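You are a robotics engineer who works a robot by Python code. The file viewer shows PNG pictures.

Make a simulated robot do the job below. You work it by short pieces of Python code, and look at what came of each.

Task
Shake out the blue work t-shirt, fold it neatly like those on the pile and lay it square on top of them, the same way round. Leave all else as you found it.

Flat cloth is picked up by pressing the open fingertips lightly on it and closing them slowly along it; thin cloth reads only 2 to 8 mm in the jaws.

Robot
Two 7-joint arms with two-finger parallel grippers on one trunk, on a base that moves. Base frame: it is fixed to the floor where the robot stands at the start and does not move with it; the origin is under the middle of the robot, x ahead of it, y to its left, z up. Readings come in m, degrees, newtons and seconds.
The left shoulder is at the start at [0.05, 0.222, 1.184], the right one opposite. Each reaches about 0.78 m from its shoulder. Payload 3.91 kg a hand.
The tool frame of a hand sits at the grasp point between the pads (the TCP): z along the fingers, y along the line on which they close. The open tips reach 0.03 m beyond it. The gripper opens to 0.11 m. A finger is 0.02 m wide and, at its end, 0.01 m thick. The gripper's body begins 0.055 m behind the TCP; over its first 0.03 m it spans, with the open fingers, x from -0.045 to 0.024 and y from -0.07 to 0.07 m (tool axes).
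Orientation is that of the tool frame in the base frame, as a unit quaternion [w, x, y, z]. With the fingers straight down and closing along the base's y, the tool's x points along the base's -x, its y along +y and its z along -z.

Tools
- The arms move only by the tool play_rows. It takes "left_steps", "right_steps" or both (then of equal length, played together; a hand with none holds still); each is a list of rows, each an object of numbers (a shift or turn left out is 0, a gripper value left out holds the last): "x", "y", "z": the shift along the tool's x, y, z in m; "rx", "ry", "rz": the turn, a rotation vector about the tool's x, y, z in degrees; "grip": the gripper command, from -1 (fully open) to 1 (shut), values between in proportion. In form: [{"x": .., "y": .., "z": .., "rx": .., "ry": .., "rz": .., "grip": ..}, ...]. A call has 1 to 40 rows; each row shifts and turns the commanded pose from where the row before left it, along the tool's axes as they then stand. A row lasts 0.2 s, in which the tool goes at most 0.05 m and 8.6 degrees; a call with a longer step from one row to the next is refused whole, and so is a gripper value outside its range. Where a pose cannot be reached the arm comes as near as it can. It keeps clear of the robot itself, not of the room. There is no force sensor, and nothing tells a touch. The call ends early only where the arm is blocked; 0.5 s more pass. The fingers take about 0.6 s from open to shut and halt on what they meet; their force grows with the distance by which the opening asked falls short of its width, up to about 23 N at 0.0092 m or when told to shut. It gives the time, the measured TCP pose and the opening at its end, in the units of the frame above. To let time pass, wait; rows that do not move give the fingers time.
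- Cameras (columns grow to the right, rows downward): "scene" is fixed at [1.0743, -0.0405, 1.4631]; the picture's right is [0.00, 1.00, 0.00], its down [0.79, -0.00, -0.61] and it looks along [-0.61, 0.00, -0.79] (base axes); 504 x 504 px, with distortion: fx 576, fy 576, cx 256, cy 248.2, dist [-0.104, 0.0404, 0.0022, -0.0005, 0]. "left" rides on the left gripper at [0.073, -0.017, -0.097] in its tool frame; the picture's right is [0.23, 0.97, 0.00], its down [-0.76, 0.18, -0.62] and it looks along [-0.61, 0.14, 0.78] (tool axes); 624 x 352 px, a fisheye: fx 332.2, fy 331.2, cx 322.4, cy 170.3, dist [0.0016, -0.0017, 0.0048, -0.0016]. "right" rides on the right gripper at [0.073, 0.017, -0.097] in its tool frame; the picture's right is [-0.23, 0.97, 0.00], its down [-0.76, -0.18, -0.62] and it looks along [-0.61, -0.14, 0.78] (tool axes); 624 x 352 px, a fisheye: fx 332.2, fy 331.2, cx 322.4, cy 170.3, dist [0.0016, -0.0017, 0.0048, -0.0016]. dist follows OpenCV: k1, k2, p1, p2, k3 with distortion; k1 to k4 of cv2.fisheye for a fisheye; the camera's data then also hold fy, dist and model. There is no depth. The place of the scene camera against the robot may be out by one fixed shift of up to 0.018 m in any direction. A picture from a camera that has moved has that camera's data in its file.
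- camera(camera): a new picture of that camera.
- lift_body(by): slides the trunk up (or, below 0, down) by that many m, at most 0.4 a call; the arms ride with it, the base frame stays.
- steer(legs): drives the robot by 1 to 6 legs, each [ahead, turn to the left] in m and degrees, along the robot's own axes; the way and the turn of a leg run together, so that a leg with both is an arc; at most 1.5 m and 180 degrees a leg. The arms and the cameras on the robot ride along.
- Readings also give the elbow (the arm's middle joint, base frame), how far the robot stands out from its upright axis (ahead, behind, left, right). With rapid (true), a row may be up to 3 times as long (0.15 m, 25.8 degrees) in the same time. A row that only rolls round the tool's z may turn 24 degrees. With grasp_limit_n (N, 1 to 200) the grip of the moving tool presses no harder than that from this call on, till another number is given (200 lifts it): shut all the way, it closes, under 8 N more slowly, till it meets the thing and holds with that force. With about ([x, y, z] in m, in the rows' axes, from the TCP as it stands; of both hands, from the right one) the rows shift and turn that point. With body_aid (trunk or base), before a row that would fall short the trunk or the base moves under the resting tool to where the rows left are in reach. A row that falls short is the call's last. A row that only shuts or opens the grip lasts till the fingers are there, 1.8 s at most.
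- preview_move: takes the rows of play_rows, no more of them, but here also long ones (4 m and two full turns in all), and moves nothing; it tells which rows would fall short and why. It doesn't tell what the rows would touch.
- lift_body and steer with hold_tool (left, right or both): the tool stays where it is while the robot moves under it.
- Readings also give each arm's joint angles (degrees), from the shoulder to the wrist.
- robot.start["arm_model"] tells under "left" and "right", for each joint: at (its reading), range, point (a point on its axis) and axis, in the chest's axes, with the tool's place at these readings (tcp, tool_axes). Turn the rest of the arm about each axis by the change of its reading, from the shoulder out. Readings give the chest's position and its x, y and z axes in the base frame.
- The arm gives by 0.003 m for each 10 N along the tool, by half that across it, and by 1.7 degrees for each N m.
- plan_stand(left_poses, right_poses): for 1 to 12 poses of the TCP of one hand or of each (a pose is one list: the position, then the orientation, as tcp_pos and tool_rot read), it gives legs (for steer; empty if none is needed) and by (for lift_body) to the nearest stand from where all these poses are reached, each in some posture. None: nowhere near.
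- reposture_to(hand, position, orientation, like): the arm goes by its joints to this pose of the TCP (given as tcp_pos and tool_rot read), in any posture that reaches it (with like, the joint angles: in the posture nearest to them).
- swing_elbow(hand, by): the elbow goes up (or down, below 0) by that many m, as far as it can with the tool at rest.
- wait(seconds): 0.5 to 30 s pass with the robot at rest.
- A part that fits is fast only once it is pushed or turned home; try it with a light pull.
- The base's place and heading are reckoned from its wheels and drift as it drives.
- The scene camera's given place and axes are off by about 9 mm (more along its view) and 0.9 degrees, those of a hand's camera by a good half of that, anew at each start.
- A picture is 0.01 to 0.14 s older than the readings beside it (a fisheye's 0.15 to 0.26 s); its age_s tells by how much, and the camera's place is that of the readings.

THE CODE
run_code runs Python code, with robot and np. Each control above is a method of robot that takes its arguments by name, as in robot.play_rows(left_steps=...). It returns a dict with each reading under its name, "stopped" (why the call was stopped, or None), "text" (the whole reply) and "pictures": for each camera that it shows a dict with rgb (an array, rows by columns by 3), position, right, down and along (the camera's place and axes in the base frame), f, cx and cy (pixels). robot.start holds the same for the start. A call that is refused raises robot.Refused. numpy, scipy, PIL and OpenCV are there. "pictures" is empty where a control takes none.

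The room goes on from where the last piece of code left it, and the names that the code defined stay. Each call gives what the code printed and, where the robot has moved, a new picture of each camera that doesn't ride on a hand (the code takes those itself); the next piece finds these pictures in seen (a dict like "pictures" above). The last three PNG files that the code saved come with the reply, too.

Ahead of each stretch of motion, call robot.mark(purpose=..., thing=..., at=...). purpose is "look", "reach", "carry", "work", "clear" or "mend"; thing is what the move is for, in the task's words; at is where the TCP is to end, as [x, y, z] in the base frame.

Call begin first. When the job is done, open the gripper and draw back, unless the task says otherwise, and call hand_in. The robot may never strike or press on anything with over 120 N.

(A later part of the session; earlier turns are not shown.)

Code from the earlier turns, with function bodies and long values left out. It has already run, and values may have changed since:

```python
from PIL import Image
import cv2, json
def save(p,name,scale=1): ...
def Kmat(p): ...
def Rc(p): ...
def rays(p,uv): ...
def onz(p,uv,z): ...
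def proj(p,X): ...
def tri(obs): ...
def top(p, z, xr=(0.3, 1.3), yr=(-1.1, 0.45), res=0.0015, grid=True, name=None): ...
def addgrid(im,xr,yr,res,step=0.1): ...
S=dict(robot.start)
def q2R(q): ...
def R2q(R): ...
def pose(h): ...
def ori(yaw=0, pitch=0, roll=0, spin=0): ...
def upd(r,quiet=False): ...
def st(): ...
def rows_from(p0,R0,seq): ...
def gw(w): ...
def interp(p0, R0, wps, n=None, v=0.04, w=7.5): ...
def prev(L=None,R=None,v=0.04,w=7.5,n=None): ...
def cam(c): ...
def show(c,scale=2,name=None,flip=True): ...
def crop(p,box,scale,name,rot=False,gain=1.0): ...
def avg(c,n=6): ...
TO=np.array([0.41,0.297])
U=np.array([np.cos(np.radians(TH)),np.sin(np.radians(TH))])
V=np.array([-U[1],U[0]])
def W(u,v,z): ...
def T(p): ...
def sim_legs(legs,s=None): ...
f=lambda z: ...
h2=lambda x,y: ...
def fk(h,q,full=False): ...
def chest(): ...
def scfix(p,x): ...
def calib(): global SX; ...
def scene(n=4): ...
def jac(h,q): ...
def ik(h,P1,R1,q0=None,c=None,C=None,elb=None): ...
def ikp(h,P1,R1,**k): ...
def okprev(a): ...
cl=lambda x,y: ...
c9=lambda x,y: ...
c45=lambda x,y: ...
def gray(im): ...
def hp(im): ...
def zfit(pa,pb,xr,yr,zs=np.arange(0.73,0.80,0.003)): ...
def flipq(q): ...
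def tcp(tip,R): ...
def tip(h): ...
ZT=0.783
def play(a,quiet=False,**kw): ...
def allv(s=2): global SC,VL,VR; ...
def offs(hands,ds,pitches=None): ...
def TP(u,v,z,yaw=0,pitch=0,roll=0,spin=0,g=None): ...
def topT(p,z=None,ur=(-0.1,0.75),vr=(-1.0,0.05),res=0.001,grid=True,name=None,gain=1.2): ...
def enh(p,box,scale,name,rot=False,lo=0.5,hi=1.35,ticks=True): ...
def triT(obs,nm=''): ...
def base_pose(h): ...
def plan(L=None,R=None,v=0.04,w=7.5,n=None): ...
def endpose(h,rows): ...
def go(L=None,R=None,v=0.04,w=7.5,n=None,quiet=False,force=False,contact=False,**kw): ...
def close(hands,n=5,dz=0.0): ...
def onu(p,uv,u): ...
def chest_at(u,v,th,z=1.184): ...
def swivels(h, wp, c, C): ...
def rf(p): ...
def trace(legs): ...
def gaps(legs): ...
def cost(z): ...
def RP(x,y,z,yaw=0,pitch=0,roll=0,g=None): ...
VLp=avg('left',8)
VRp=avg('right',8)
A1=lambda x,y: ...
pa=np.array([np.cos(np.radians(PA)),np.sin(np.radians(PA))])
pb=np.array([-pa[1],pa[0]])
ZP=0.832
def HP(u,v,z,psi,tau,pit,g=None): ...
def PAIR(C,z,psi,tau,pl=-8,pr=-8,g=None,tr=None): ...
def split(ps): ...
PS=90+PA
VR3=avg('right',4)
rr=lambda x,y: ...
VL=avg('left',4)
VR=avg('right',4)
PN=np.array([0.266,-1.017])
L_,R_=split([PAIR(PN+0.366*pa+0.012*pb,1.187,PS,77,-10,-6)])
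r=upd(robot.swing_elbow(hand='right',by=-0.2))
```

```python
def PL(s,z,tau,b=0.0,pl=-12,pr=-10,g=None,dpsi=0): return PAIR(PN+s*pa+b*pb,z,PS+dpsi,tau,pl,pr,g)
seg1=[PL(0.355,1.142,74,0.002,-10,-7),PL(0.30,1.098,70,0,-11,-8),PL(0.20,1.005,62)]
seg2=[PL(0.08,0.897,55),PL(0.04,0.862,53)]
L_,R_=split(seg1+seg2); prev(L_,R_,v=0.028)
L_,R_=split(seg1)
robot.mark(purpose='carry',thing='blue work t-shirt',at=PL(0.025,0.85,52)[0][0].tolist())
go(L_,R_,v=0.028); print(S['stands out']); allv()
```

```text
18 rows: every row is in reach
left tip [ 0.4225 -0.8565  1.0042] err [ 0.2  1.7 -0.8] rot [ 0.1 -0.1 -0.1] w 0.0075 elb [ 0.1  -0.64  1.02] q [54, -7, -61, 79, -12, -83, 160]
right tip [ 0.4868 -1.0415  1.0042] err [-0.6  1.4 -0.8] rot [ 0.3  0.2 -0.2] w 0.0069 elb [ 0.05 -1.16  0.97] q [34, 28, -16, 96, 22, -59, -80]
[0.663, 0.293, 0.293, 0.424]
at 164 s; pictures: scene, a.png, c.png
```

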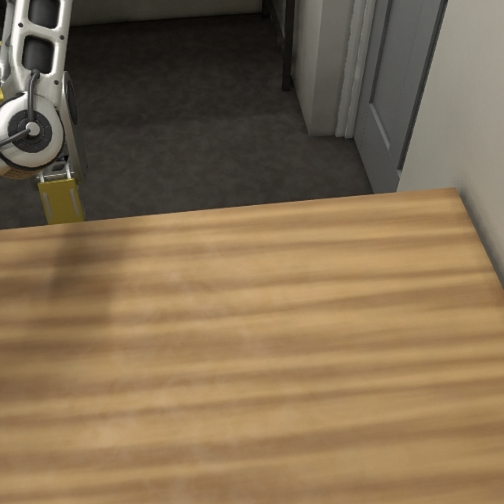

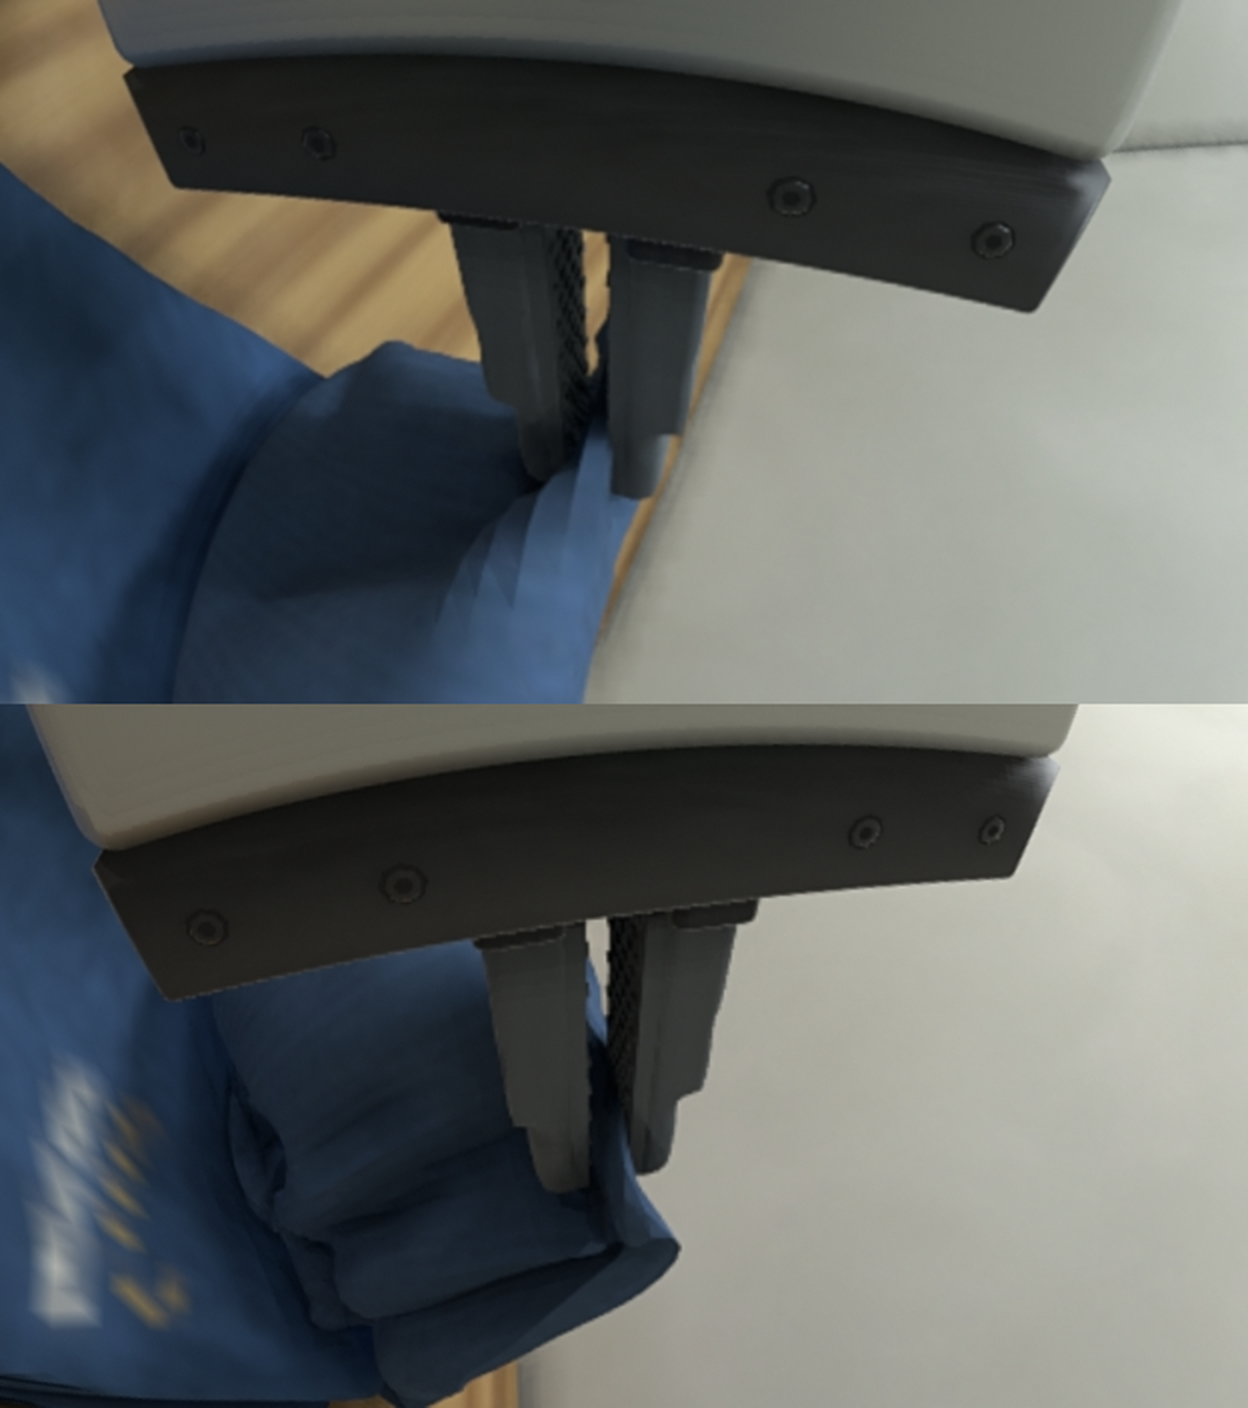

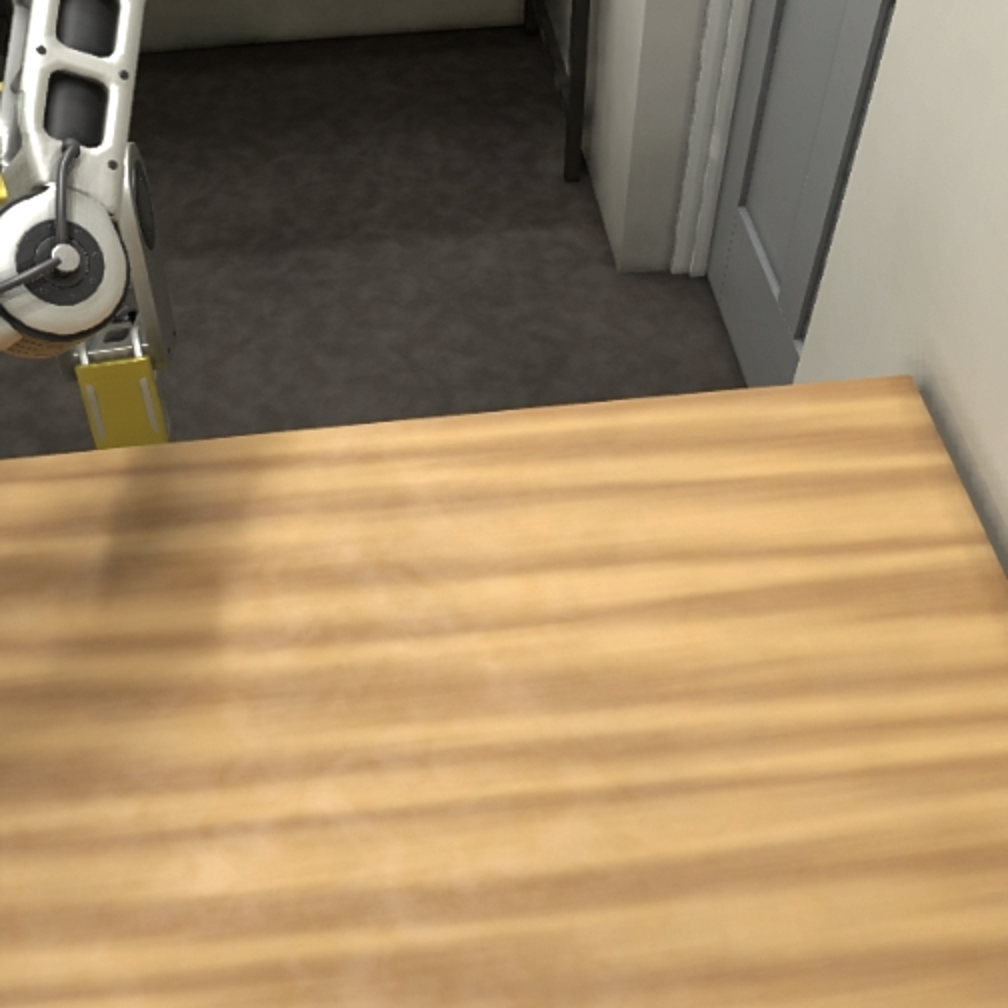

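```python
r=upd(robot.swing_elbow(hand='right',by=-0.03),True); print(T(np.array(S['right_elbow'])),S['stands out'],S['right_joint angles'],T(tip('right')))
def topP(p,z=ZP,sr=(-0.08,0.44),br=(-0.24,0.24),res=0.0008,gain=1.5):
    ss=np.arange(sr[1],sr[0],-res); bs=np.arange(br[1],br[0],-res); B,Sg=np.meshgrid(bs,ss)
    uu=PN[0]+Sg*pa[0]+B*pb[0]; vv=PN[1]+Sg*pa[1]+B*pb[1]
    X=np.stack([TO[0]+uu*U[0]+vv*V[0],TO[1]+uu*U[1]+vv*V[1],np.full(uu.shape,z)],-1)
    uv=proj(p,X.reshape(-1,3)).reshape(*uu.shape,2).astype(np.float32)
    im=cv2.remap(np.clip(p['rgb']*gain,0,255).astype(np.uint8),uv[...,0],uv[...,1],cv2.INTER_CUBIC)
    im=addgrid(im,sr,br,res,step=0.05)
    px=lambda s,b:(int((br[1]-b)/res),int((sr[1]-s)/res))
    cv2.polylines(im,[np.array([px(0,.133),px(.313,.133),px(.352,.073),px(.352,-.073),px(.313,-.133),px(0,-.133)])],True,(255,60,60),1)
    return im
VL=avg('left',4); VR=avg('right',4)
Image.fromarray(np.hstack([topP(VL,gain=2),topP(VR,gain=2)])).save('b.png')
Image.fromarray(np.hstack([topP(VLp),topP(VR3)])).save('a.png')
```

```text
[ 0.05308443 -1.09744052  0.9481    ] [0.663, 0.293, 0.293, 0.377] [31.8, 14.1, -2.4, 95.8, 16.0, -64.0, -94.9] [ 0.48670033 -1.04206605  1.00378012]
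at 166 s; pictures: scene, b.png, a.png
```

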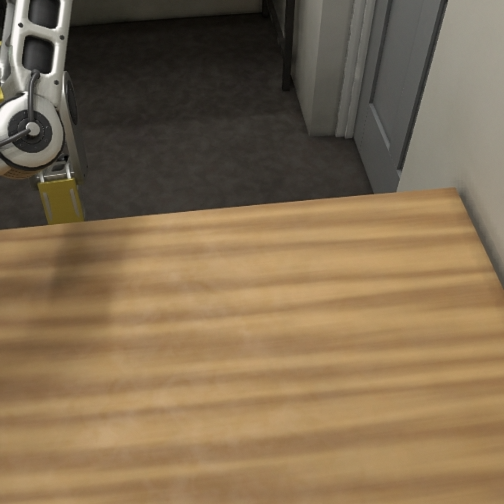

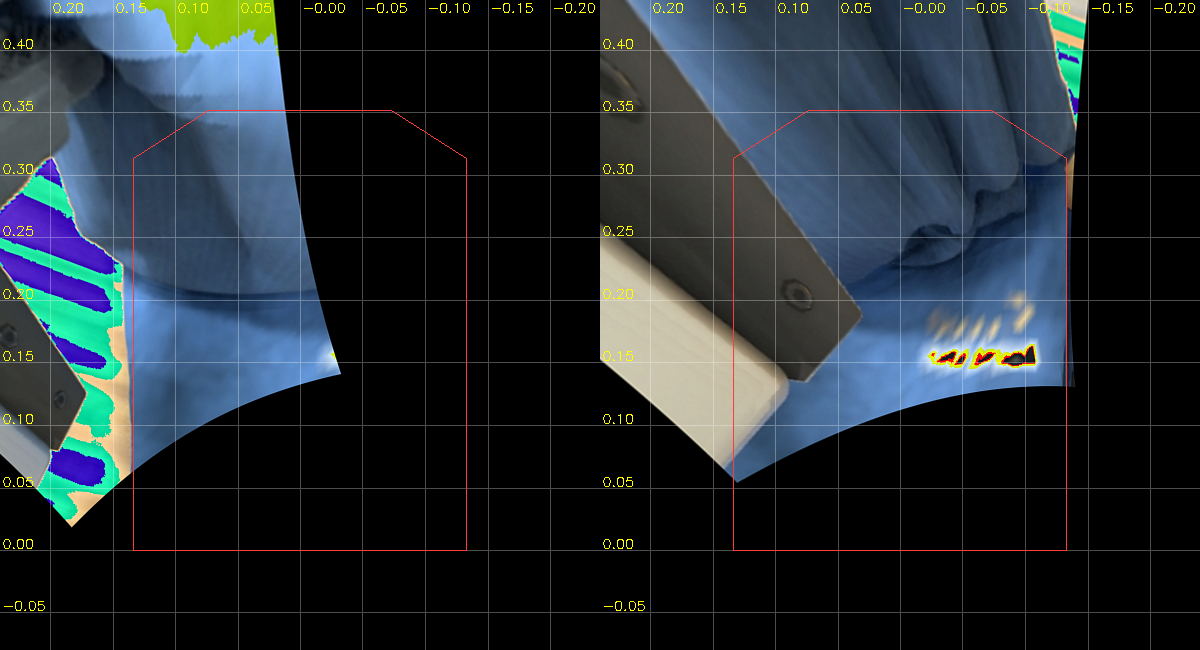

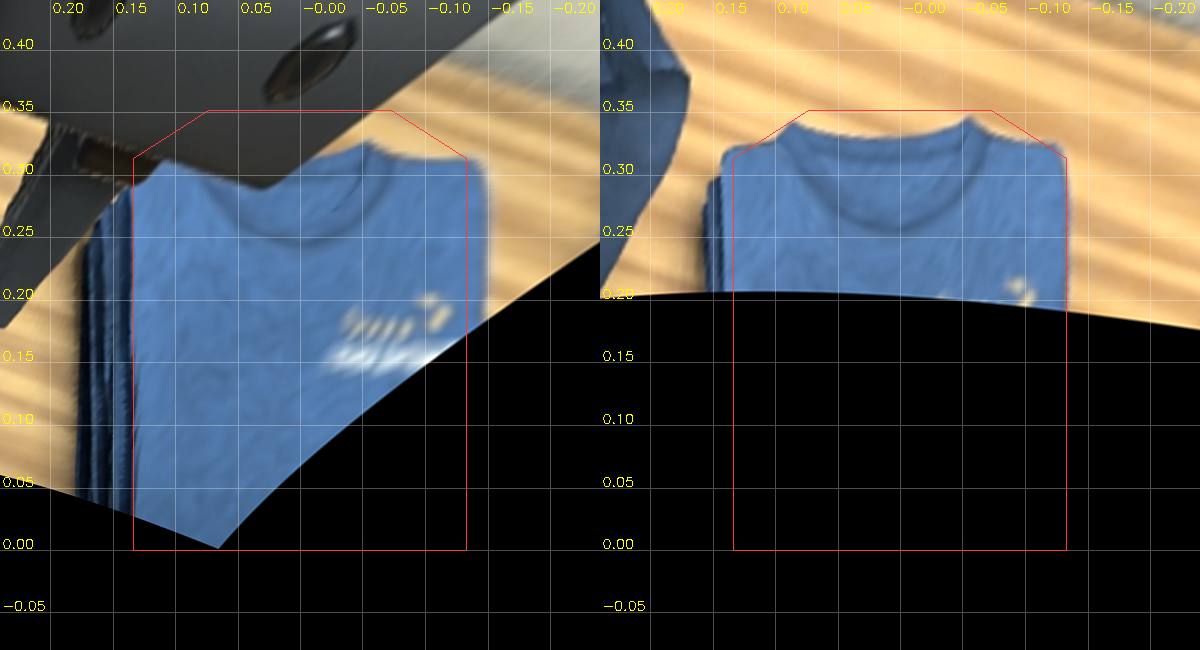

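```python
def topP(p,z=ZP,sr=(-0.08,0.44),br=(-0.24,0.24),res=0.0008,gain=1.5):
    ss=np.arange(sr[1],sr[0],-res); bs=np.arange(br[1],br[0],-res); B,Sg=np.meshgrid(bs,ss)
    uu=PN[0]+Sg*pa[0]+B*pb[0]; vv=PN[1]+Sg*pa[1]+B*pb[1]
    X=np.stack([TO[0]+uu*U[0]+vv*V[0],TO[1]+uu*U[1]+vv*V[1],np.full(uu.shape,z)],-1)
    uv=proj(p,X.reshape(-1,3)).reshape(*uu.shape,2).astype(np.float32)
    im=cv2.remap(np.clip(p['rgb'].astype(float)*gain,0,255).astype(np.uint8),uv[...,0],uv[...,1],cv2.INTER_CUBIC)
    im=addgrid(im,sr,br,res,step=0.05)
    px=lambda s,b:(int((br[1]-b)/res),int((sr[1]-s)/res))
    cv2.polylines(im,[np.array([px(0,.135),px(.315,.135),px(.342,.075),px(.342,-.065),px(.315,-.135),px(0,-.135)])],True,(255,60,60),1)
    return im
L_,R_=split([PL(0.11,0.922,56,pr=-14)])
go(L_,R_,v=0.028); print(S['stands out'])
if S['stands out'][3]<0.42:
    L_,R_=split([PL(0.045,0.868,53,pr=-16)])
    go(L_,R_,v=0.028); print(S['stands out'])
allv()
Image.fromarray(np.hstack([topP(VL),topP(VR)])).save('b.png')
```

```text
left tip [ 0.3373 -0.8864  0.9227] err [-0.2  1.7  0.7] rot [ 0.2 -0.2  0.4] w 0.0074 elb [ 0.04 -0.65  0.96] q [38, -10, -64, 86, -21, -88, 162]
right tip [ 0.4043 -1.0745  0.9222] err [ 2.1 -1.4  0.2] rot [ 0.1 -0.3 -0.2] w 0.0069 elb [-0.04 -1.11  0.91] q [12, 16, 1, 110, 13, -64, -94]
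[0.577, 0.293, 0.293, 0.392]
left tip [ 0.2759 -0.9111  0.8688] err [ 0.2 -1.4  0.8] rot [-0.1  0.1  0.1] w 0.0075 elb [-0.   -0.66  0.93] q [27, -12, -68, 87, -29, -88, 166]
right tip [ 0.3392 -1.095   0.8698] err [-1.7 -0.7  1.8] rot [-0.3  0.1  0.1] w 0.0069 elb [-0.11 -1.13  0.9 ] q [-3, 17, 4, 117, 10, -60, -92]
[0.514, 0.293, 0.293, 0.401]
at 169 s; pictures: scene, a.png, c.png, b.png
```

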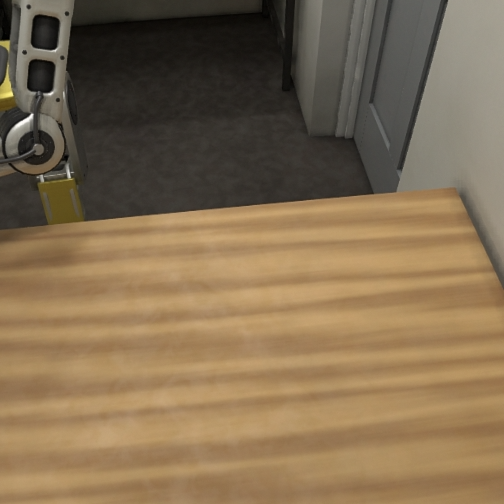

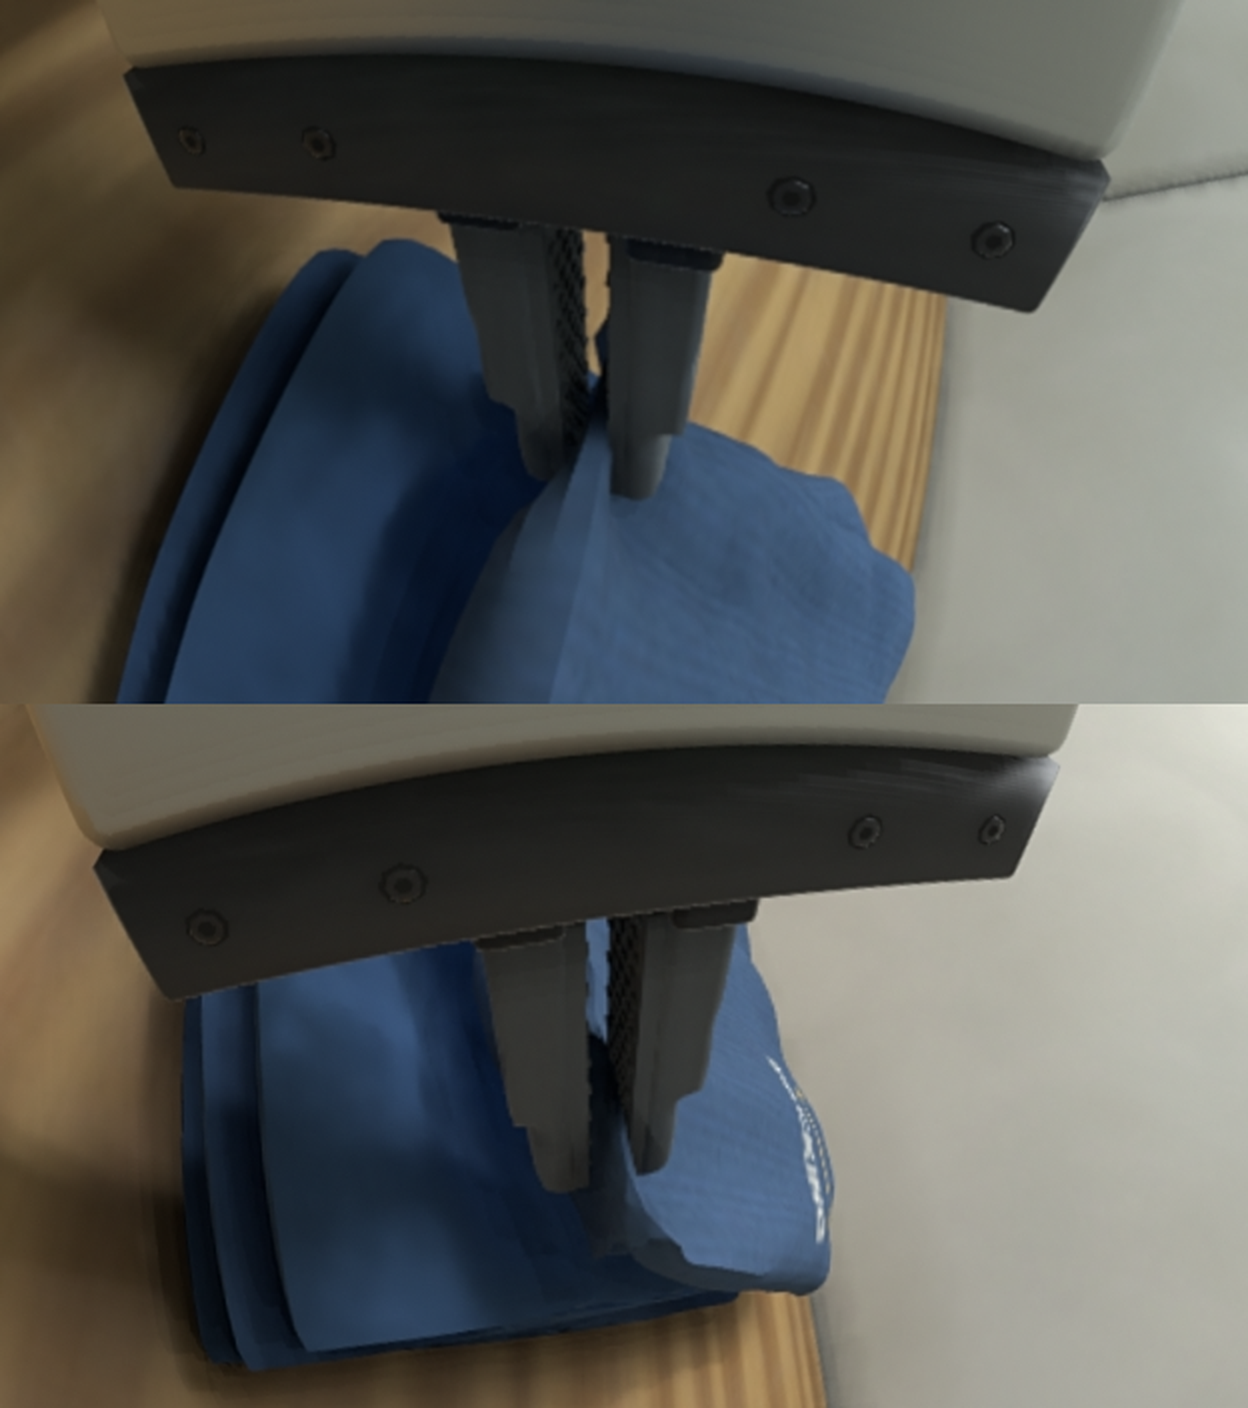

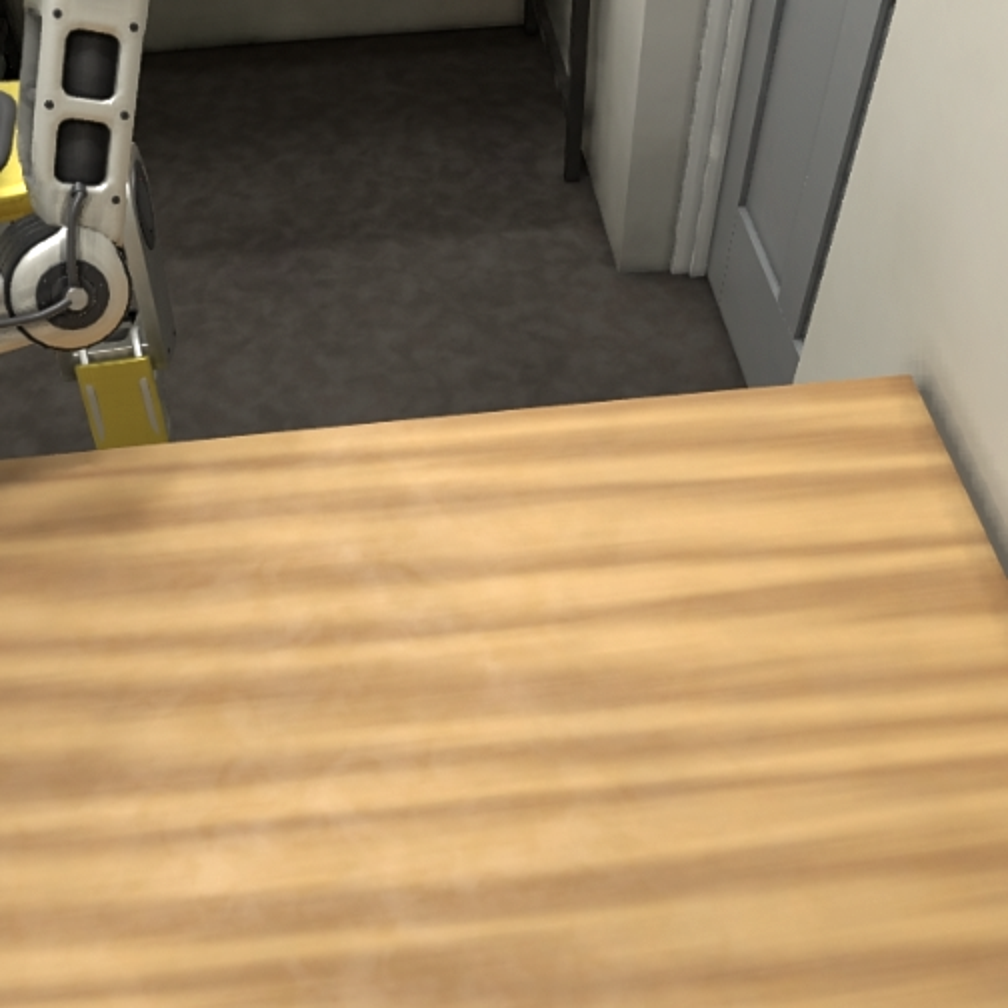

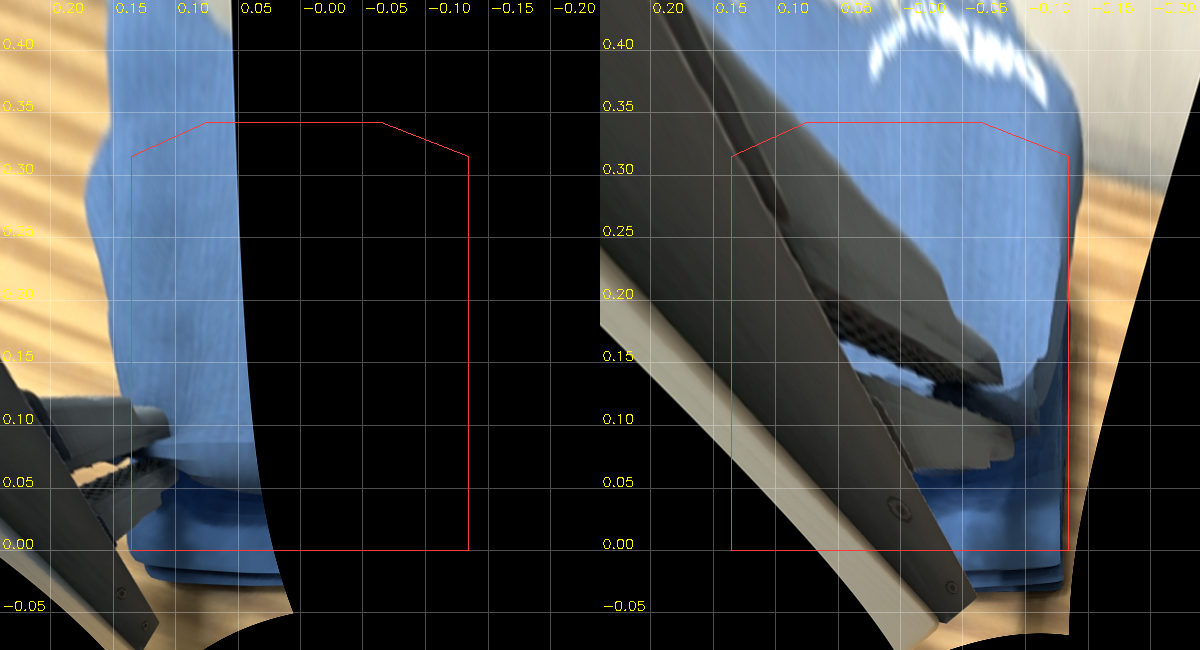

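```python
L_,R_=split([PL(0.008,0.853,53,pl=-14,pr=-17)])
go(L_,R_,v=0.015); print(S['stands out'])
allv()
Image.fromarray(np.hstack([topP(VL),topP(VR)])).save('b.png')
```

```text
left tip [ 0.2416 -0.9213  0.8522] err [ 0.5  0.7 -0.8] rot [ 0.1 -0.  -0.2] w 0.0078 elb [-0.01 -0.65  0.92] q [26, -10, -75, 90, -29, -90, 172]
right tip [ 0.3064 -1.1066  0.8534] err [0.2 0.2 0.4] rot [ 0.3  0.  -0.3] w 0.0072 elb [-0.15 -1.13  0.9 ] q [-11, 17, 6, 120, 10, -55, -93]
[0.48, 0.293, 0.293, 0.408]
at 170 s; pictures: scene, a.png, c.png, b.png
```

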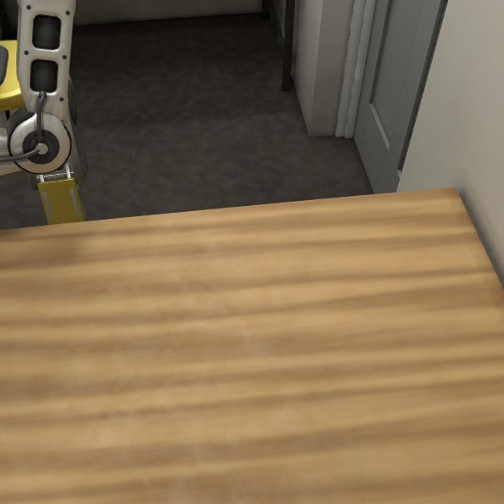

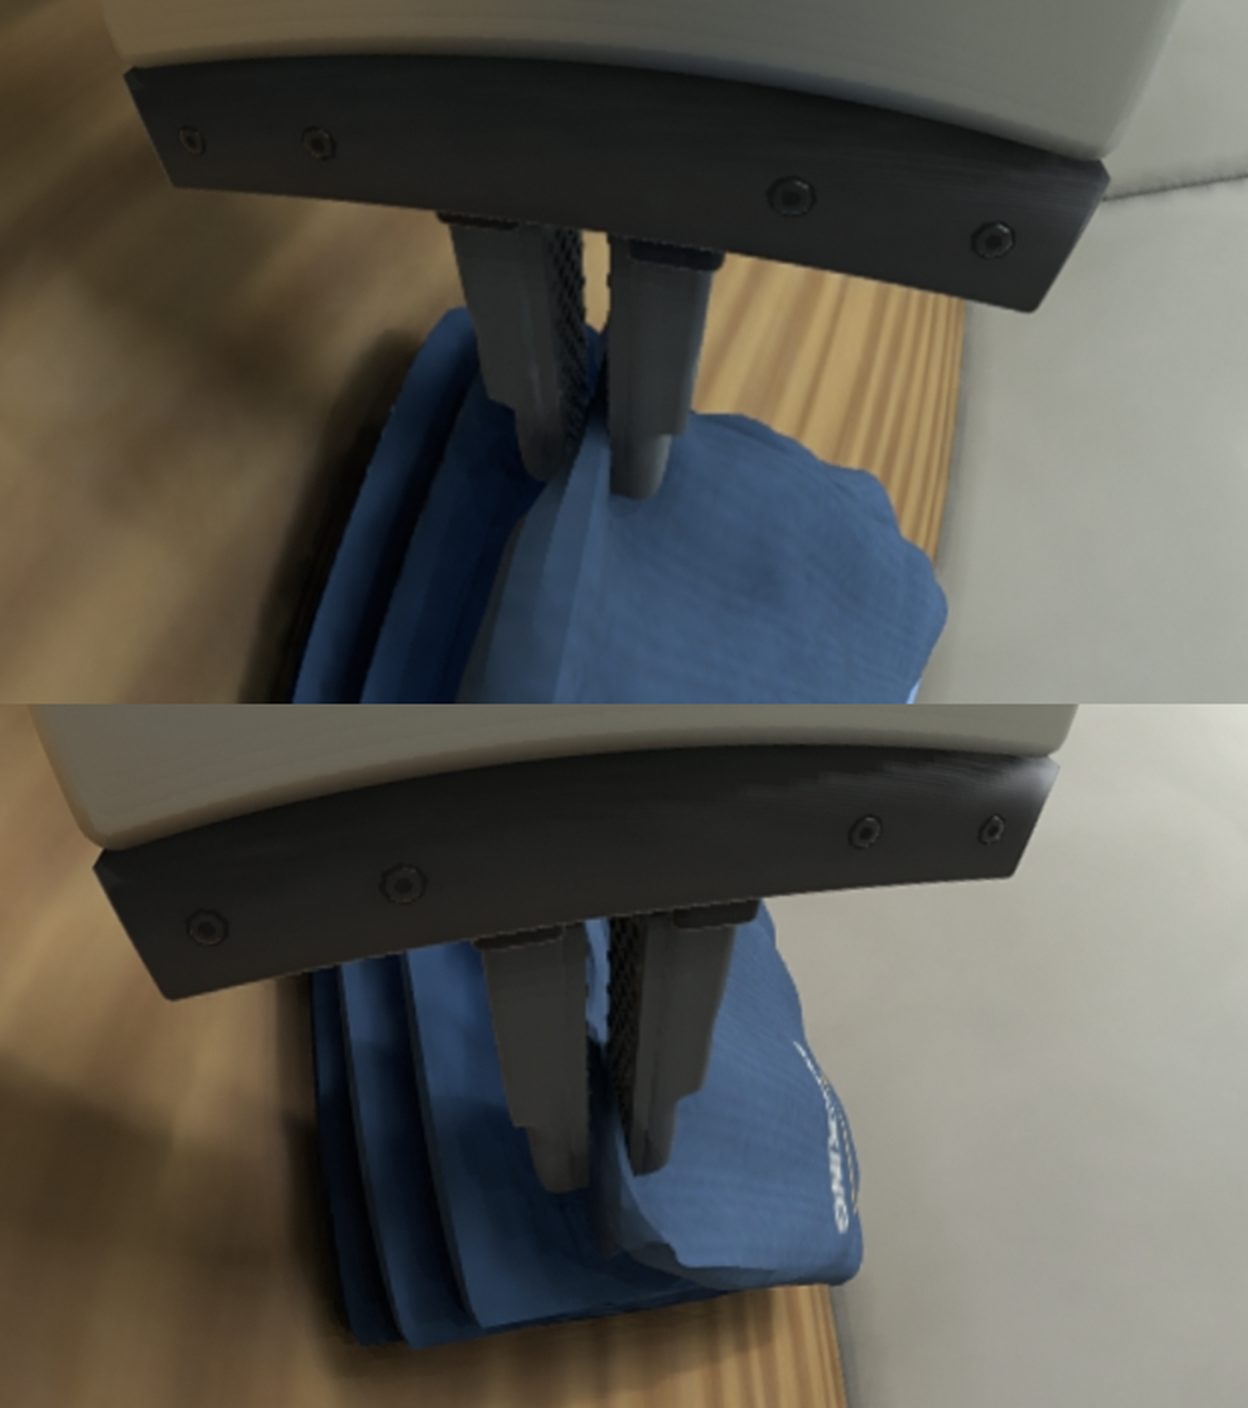

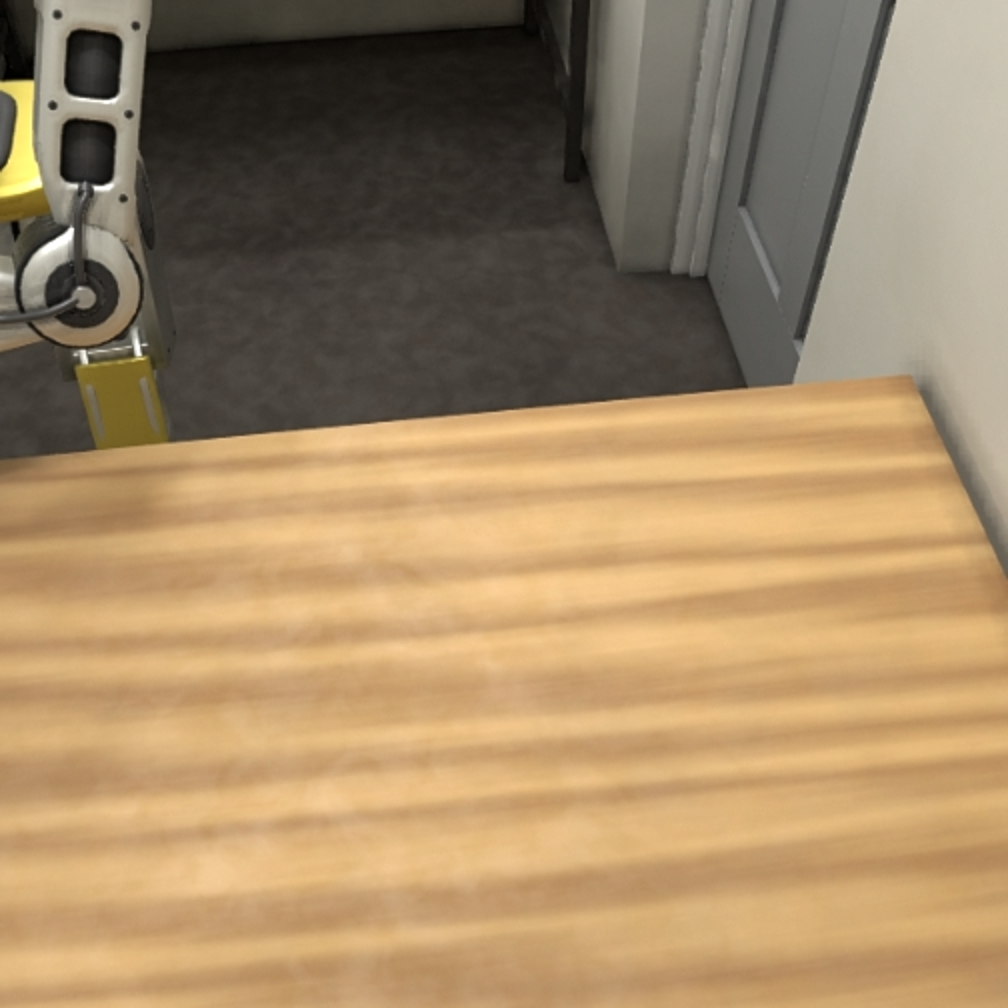

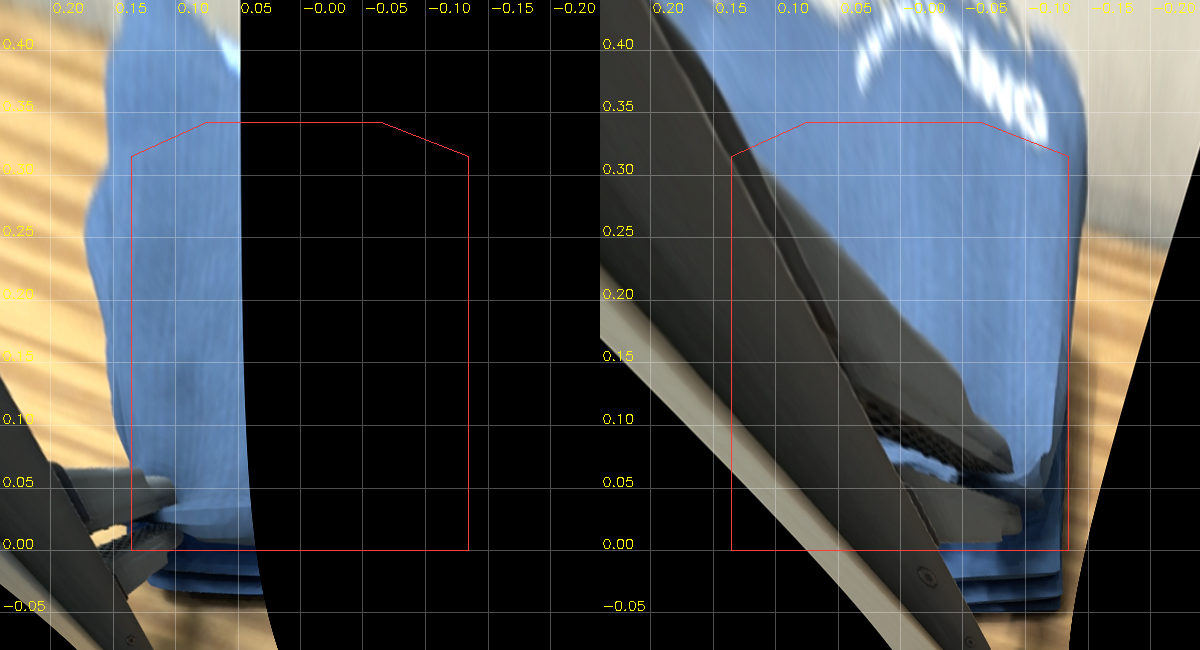

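```python
st()
allv()
print(S.keys())
```

```text
t 169.7 stopped None
  left [ 0.7426 -0.5901  0.8697] z [ 0.8   0.13 -0.58] y [-0.54 -0.27 -0.8 ] w 0.0078 elb [ 0.48 -0.35  0.92] q [26, -10, -75, 90, -29, -90, 172]
  right [ 0.83   -0.7642  0.8706] z [ 0.82  0.08 -0.57] y [-0.53 -0.27 -0.8 ] w 0.0072 elb [ 0.41 -0.84  0.9 ] q [-11, 17, 6, 120, 10, -55, -93]
  base [0.3307, -0.5377, 11.1] chest [0.3308, -0.5395, 1.1853] out [0.48, 0.293, 0.293, 0.408]
dict_keys(['stopped', 'text', 'time', 'left_tcp_pos', 'left_tool_rot', 'left_width', 'left_joint angles', 'left_elbow', 'right_tcp_pos', 'right_tool_rot', 'right_width', 'right_joint angles', 'right_elbow', 'trunk travel left (down, up)', 'robot x, y, heading', 'stands out', 'chest position', 'chest axes', 'pictures', 'arm_model', "right joints allow a turn about the tool's z of", 'left hand out of reach, approached as far as the arm can', "left joints allow a turn about the tool's z of", 'taken', 'right hand out of reach, approached as far as the arm can'])
at 170 s; pictures: a.png, c.png
```

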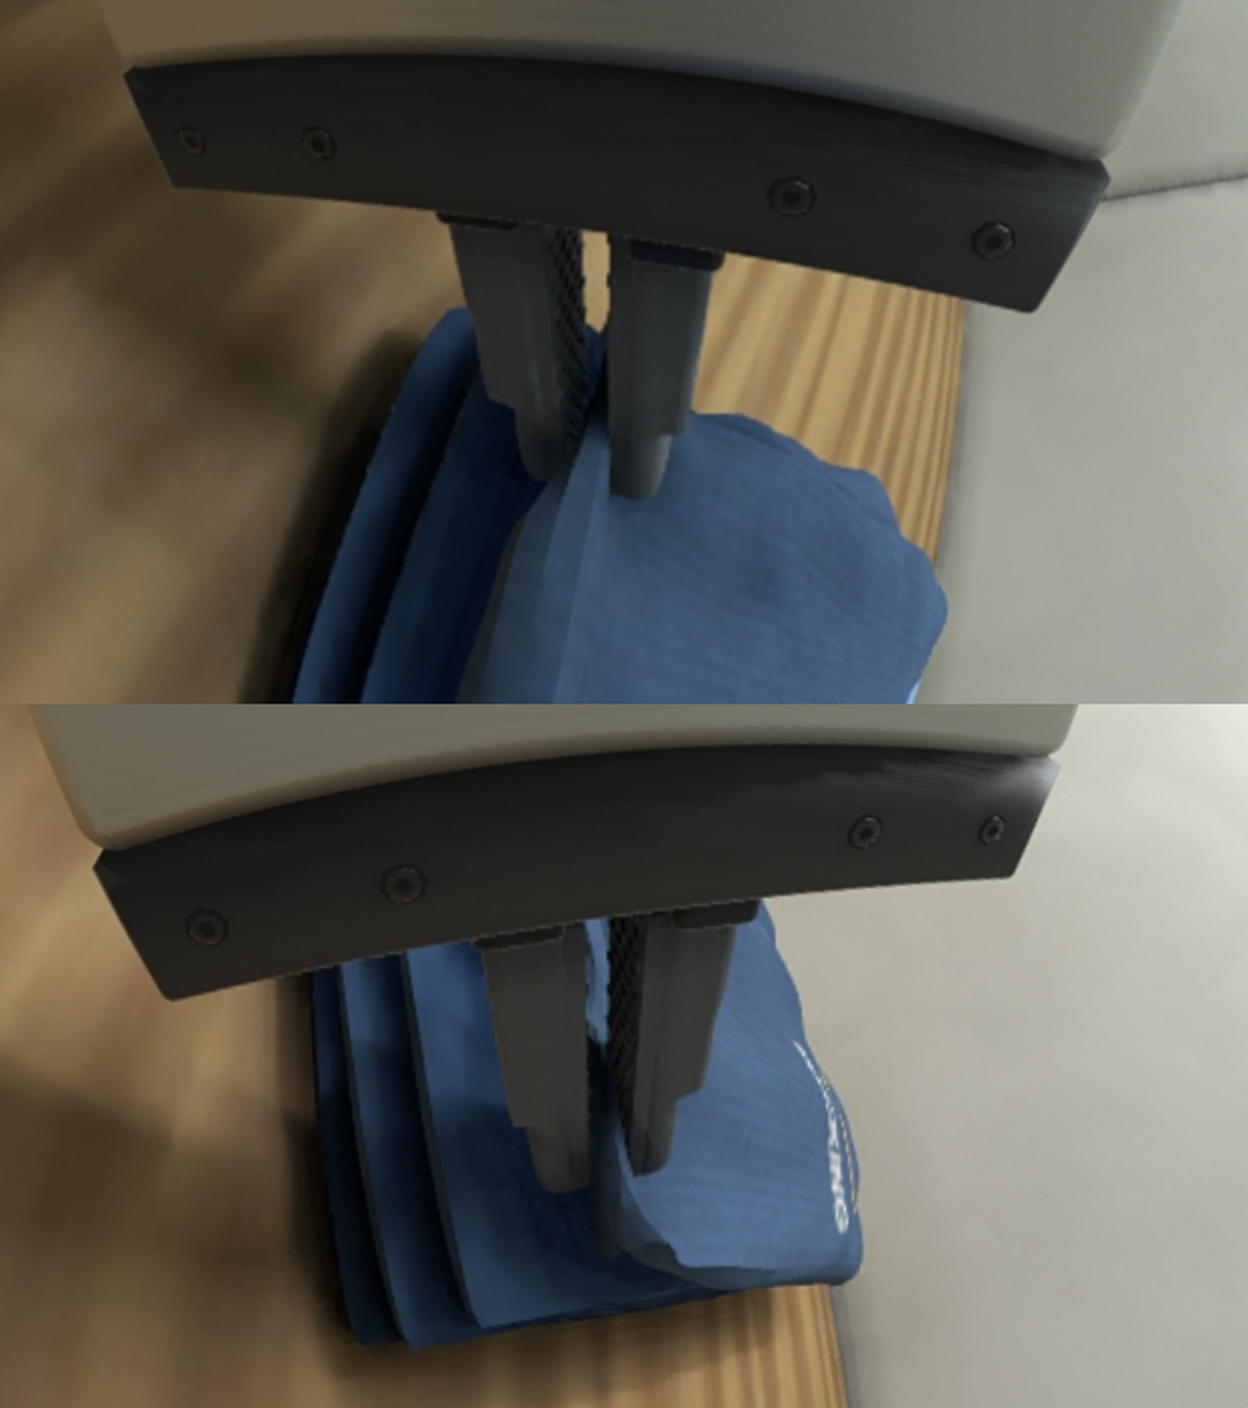

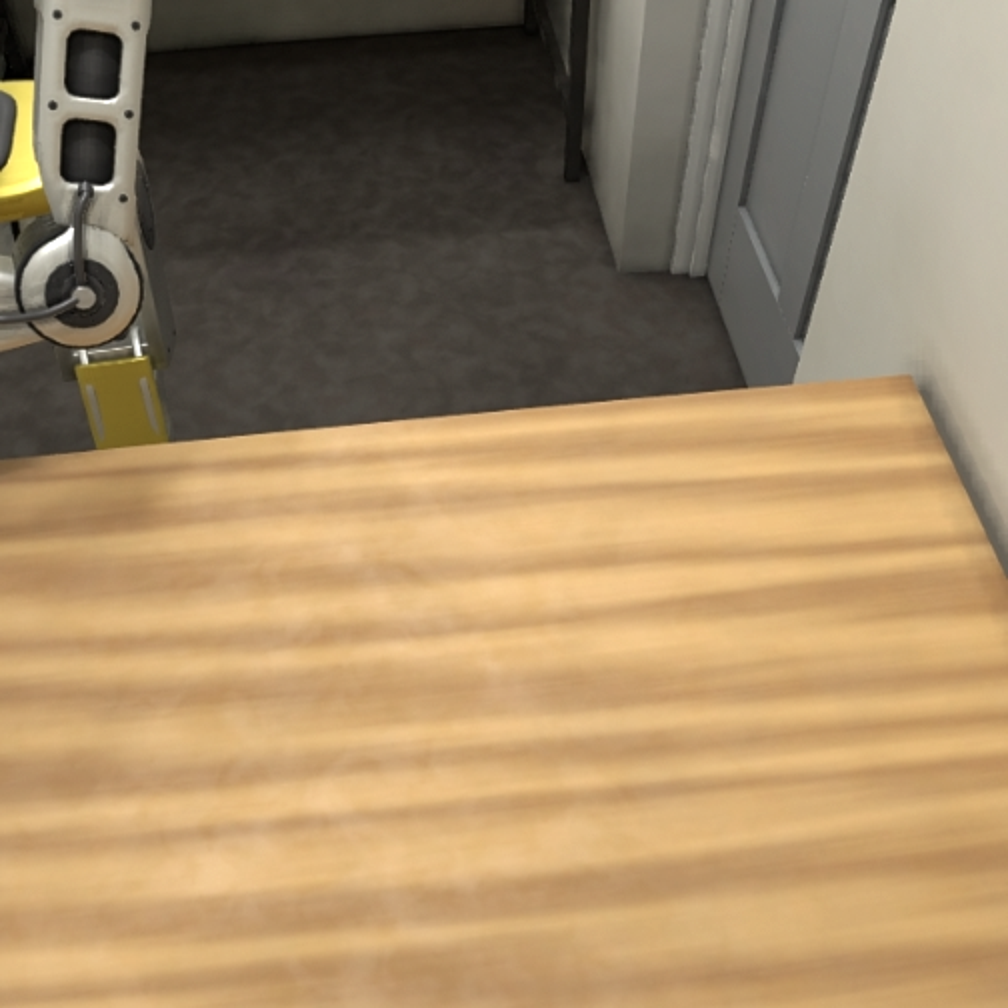

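```python
for pl in (-14,-17,-20):
    L,R=split([PL(0.001,0.851,53,pl=pl,pr=-17)])
    prev(L,R,v=0.01)
    L,R=split([PL(0.001,0.851,53,pl=pl,pr=-17),PL(-0.03,0.868,52,pl=pl-4,pr=-17),PL(-0.055,0.91,45,pl=pl-8,pr=-17)])
    prev(L,R,v=0.02)
```

```text
1 rows: every row is in reach
6 rows: every row is in reach
1 rows: every row is in reach
6 rows: every row is in reach
1 rows: every row is in reach
6 rows: every row is in reach
at 170 s; pictures: scene
```

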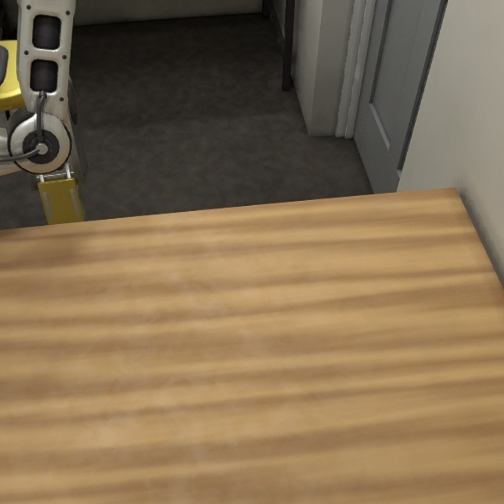

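```python
e=PL(0.001,0.853,53,pl=-16,pr=-17)
robot.mark(purpose='carry',thing='blue work t-shirt',at=e[0][0].tolist())
L,R=split([e]); go(L,R,v=0.005)
e2=PL(-0.05,0.895,48,pl=-20,pr=-17,g=gw(0.03))
robot.mark(purpose='clear',thing='blue work t-shirt',at=e2[0][0].tolist())
L,R=split([PL(0.001,0.853,53,pl=-16,pr=-17,g=gw(0.026)),PL(-0.028,0.862,53,pl=-18,pr=-17,g=gw(0.028)),e2])
go(L,R,n=[4,3,3])
st(); allv()
```

```text
left tip [ 0.2339 -0.9247  0.8535] err [-0.4 -0.5  0.5] rot [0.1 0.1 0. ] w 0.0078 elb [-0.02 -0.65  0.92] q [25, -8, -76, 92, -30, -88, 172]
right tip [ 0.3019 -1.1077  0.8542] err [2.2 1.7 1.2] rot [-0.1  0.2  0.1] w 0.0072 elb [-0.16 -1.13  0.9 ] q [-12, 17, 7, 121, 10, -55, -92]
left tip [ 0.1885 -0.9406  0.895 ] err [2.2 0.9 0. ] rot [-0.3 -0.1  0.1] w 0.03 elb [-0.01 -0.65  0.93] q [26, -10, -78, 103, -24, -98, 170]
right tip [ 0.2491 -1.126   0.8938] err [-2.2 -0.3 -1.2] rot [-0.4  0.1  0.1] w 0.0303 elb [-0.18 -1.16  0.92] q [-18, 22, 13, 135, 17, -69, -91]
t 173.0 stopped None
  left [ 0.6933 -0.6122  0.914 ] z [ 0.77  0.01 -0.63] y [-0.6  -0.3  -0.74] w 0.03 elb [ 0.48 -0.35  0.93] q [26, -10, -78, 103, -24, -98, 170]
  right [ 0.7773 -0.7899  0.9131] z [ 0.76  0.05 -0.64] y [-0.6  -0.3  -0.74] w 0.0303 elb [ 0.38 -0.87  0.92] q [-18, 22, 13, 135, 17, -69, -91]
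  base [0.3306, -0.5377, 11.1] chest [0.3312, -0.5403, 1.1828] out [0.431, 0.293, 0.293, 0.422]
at 173 s; pictures: scene, a.png, c.png
```

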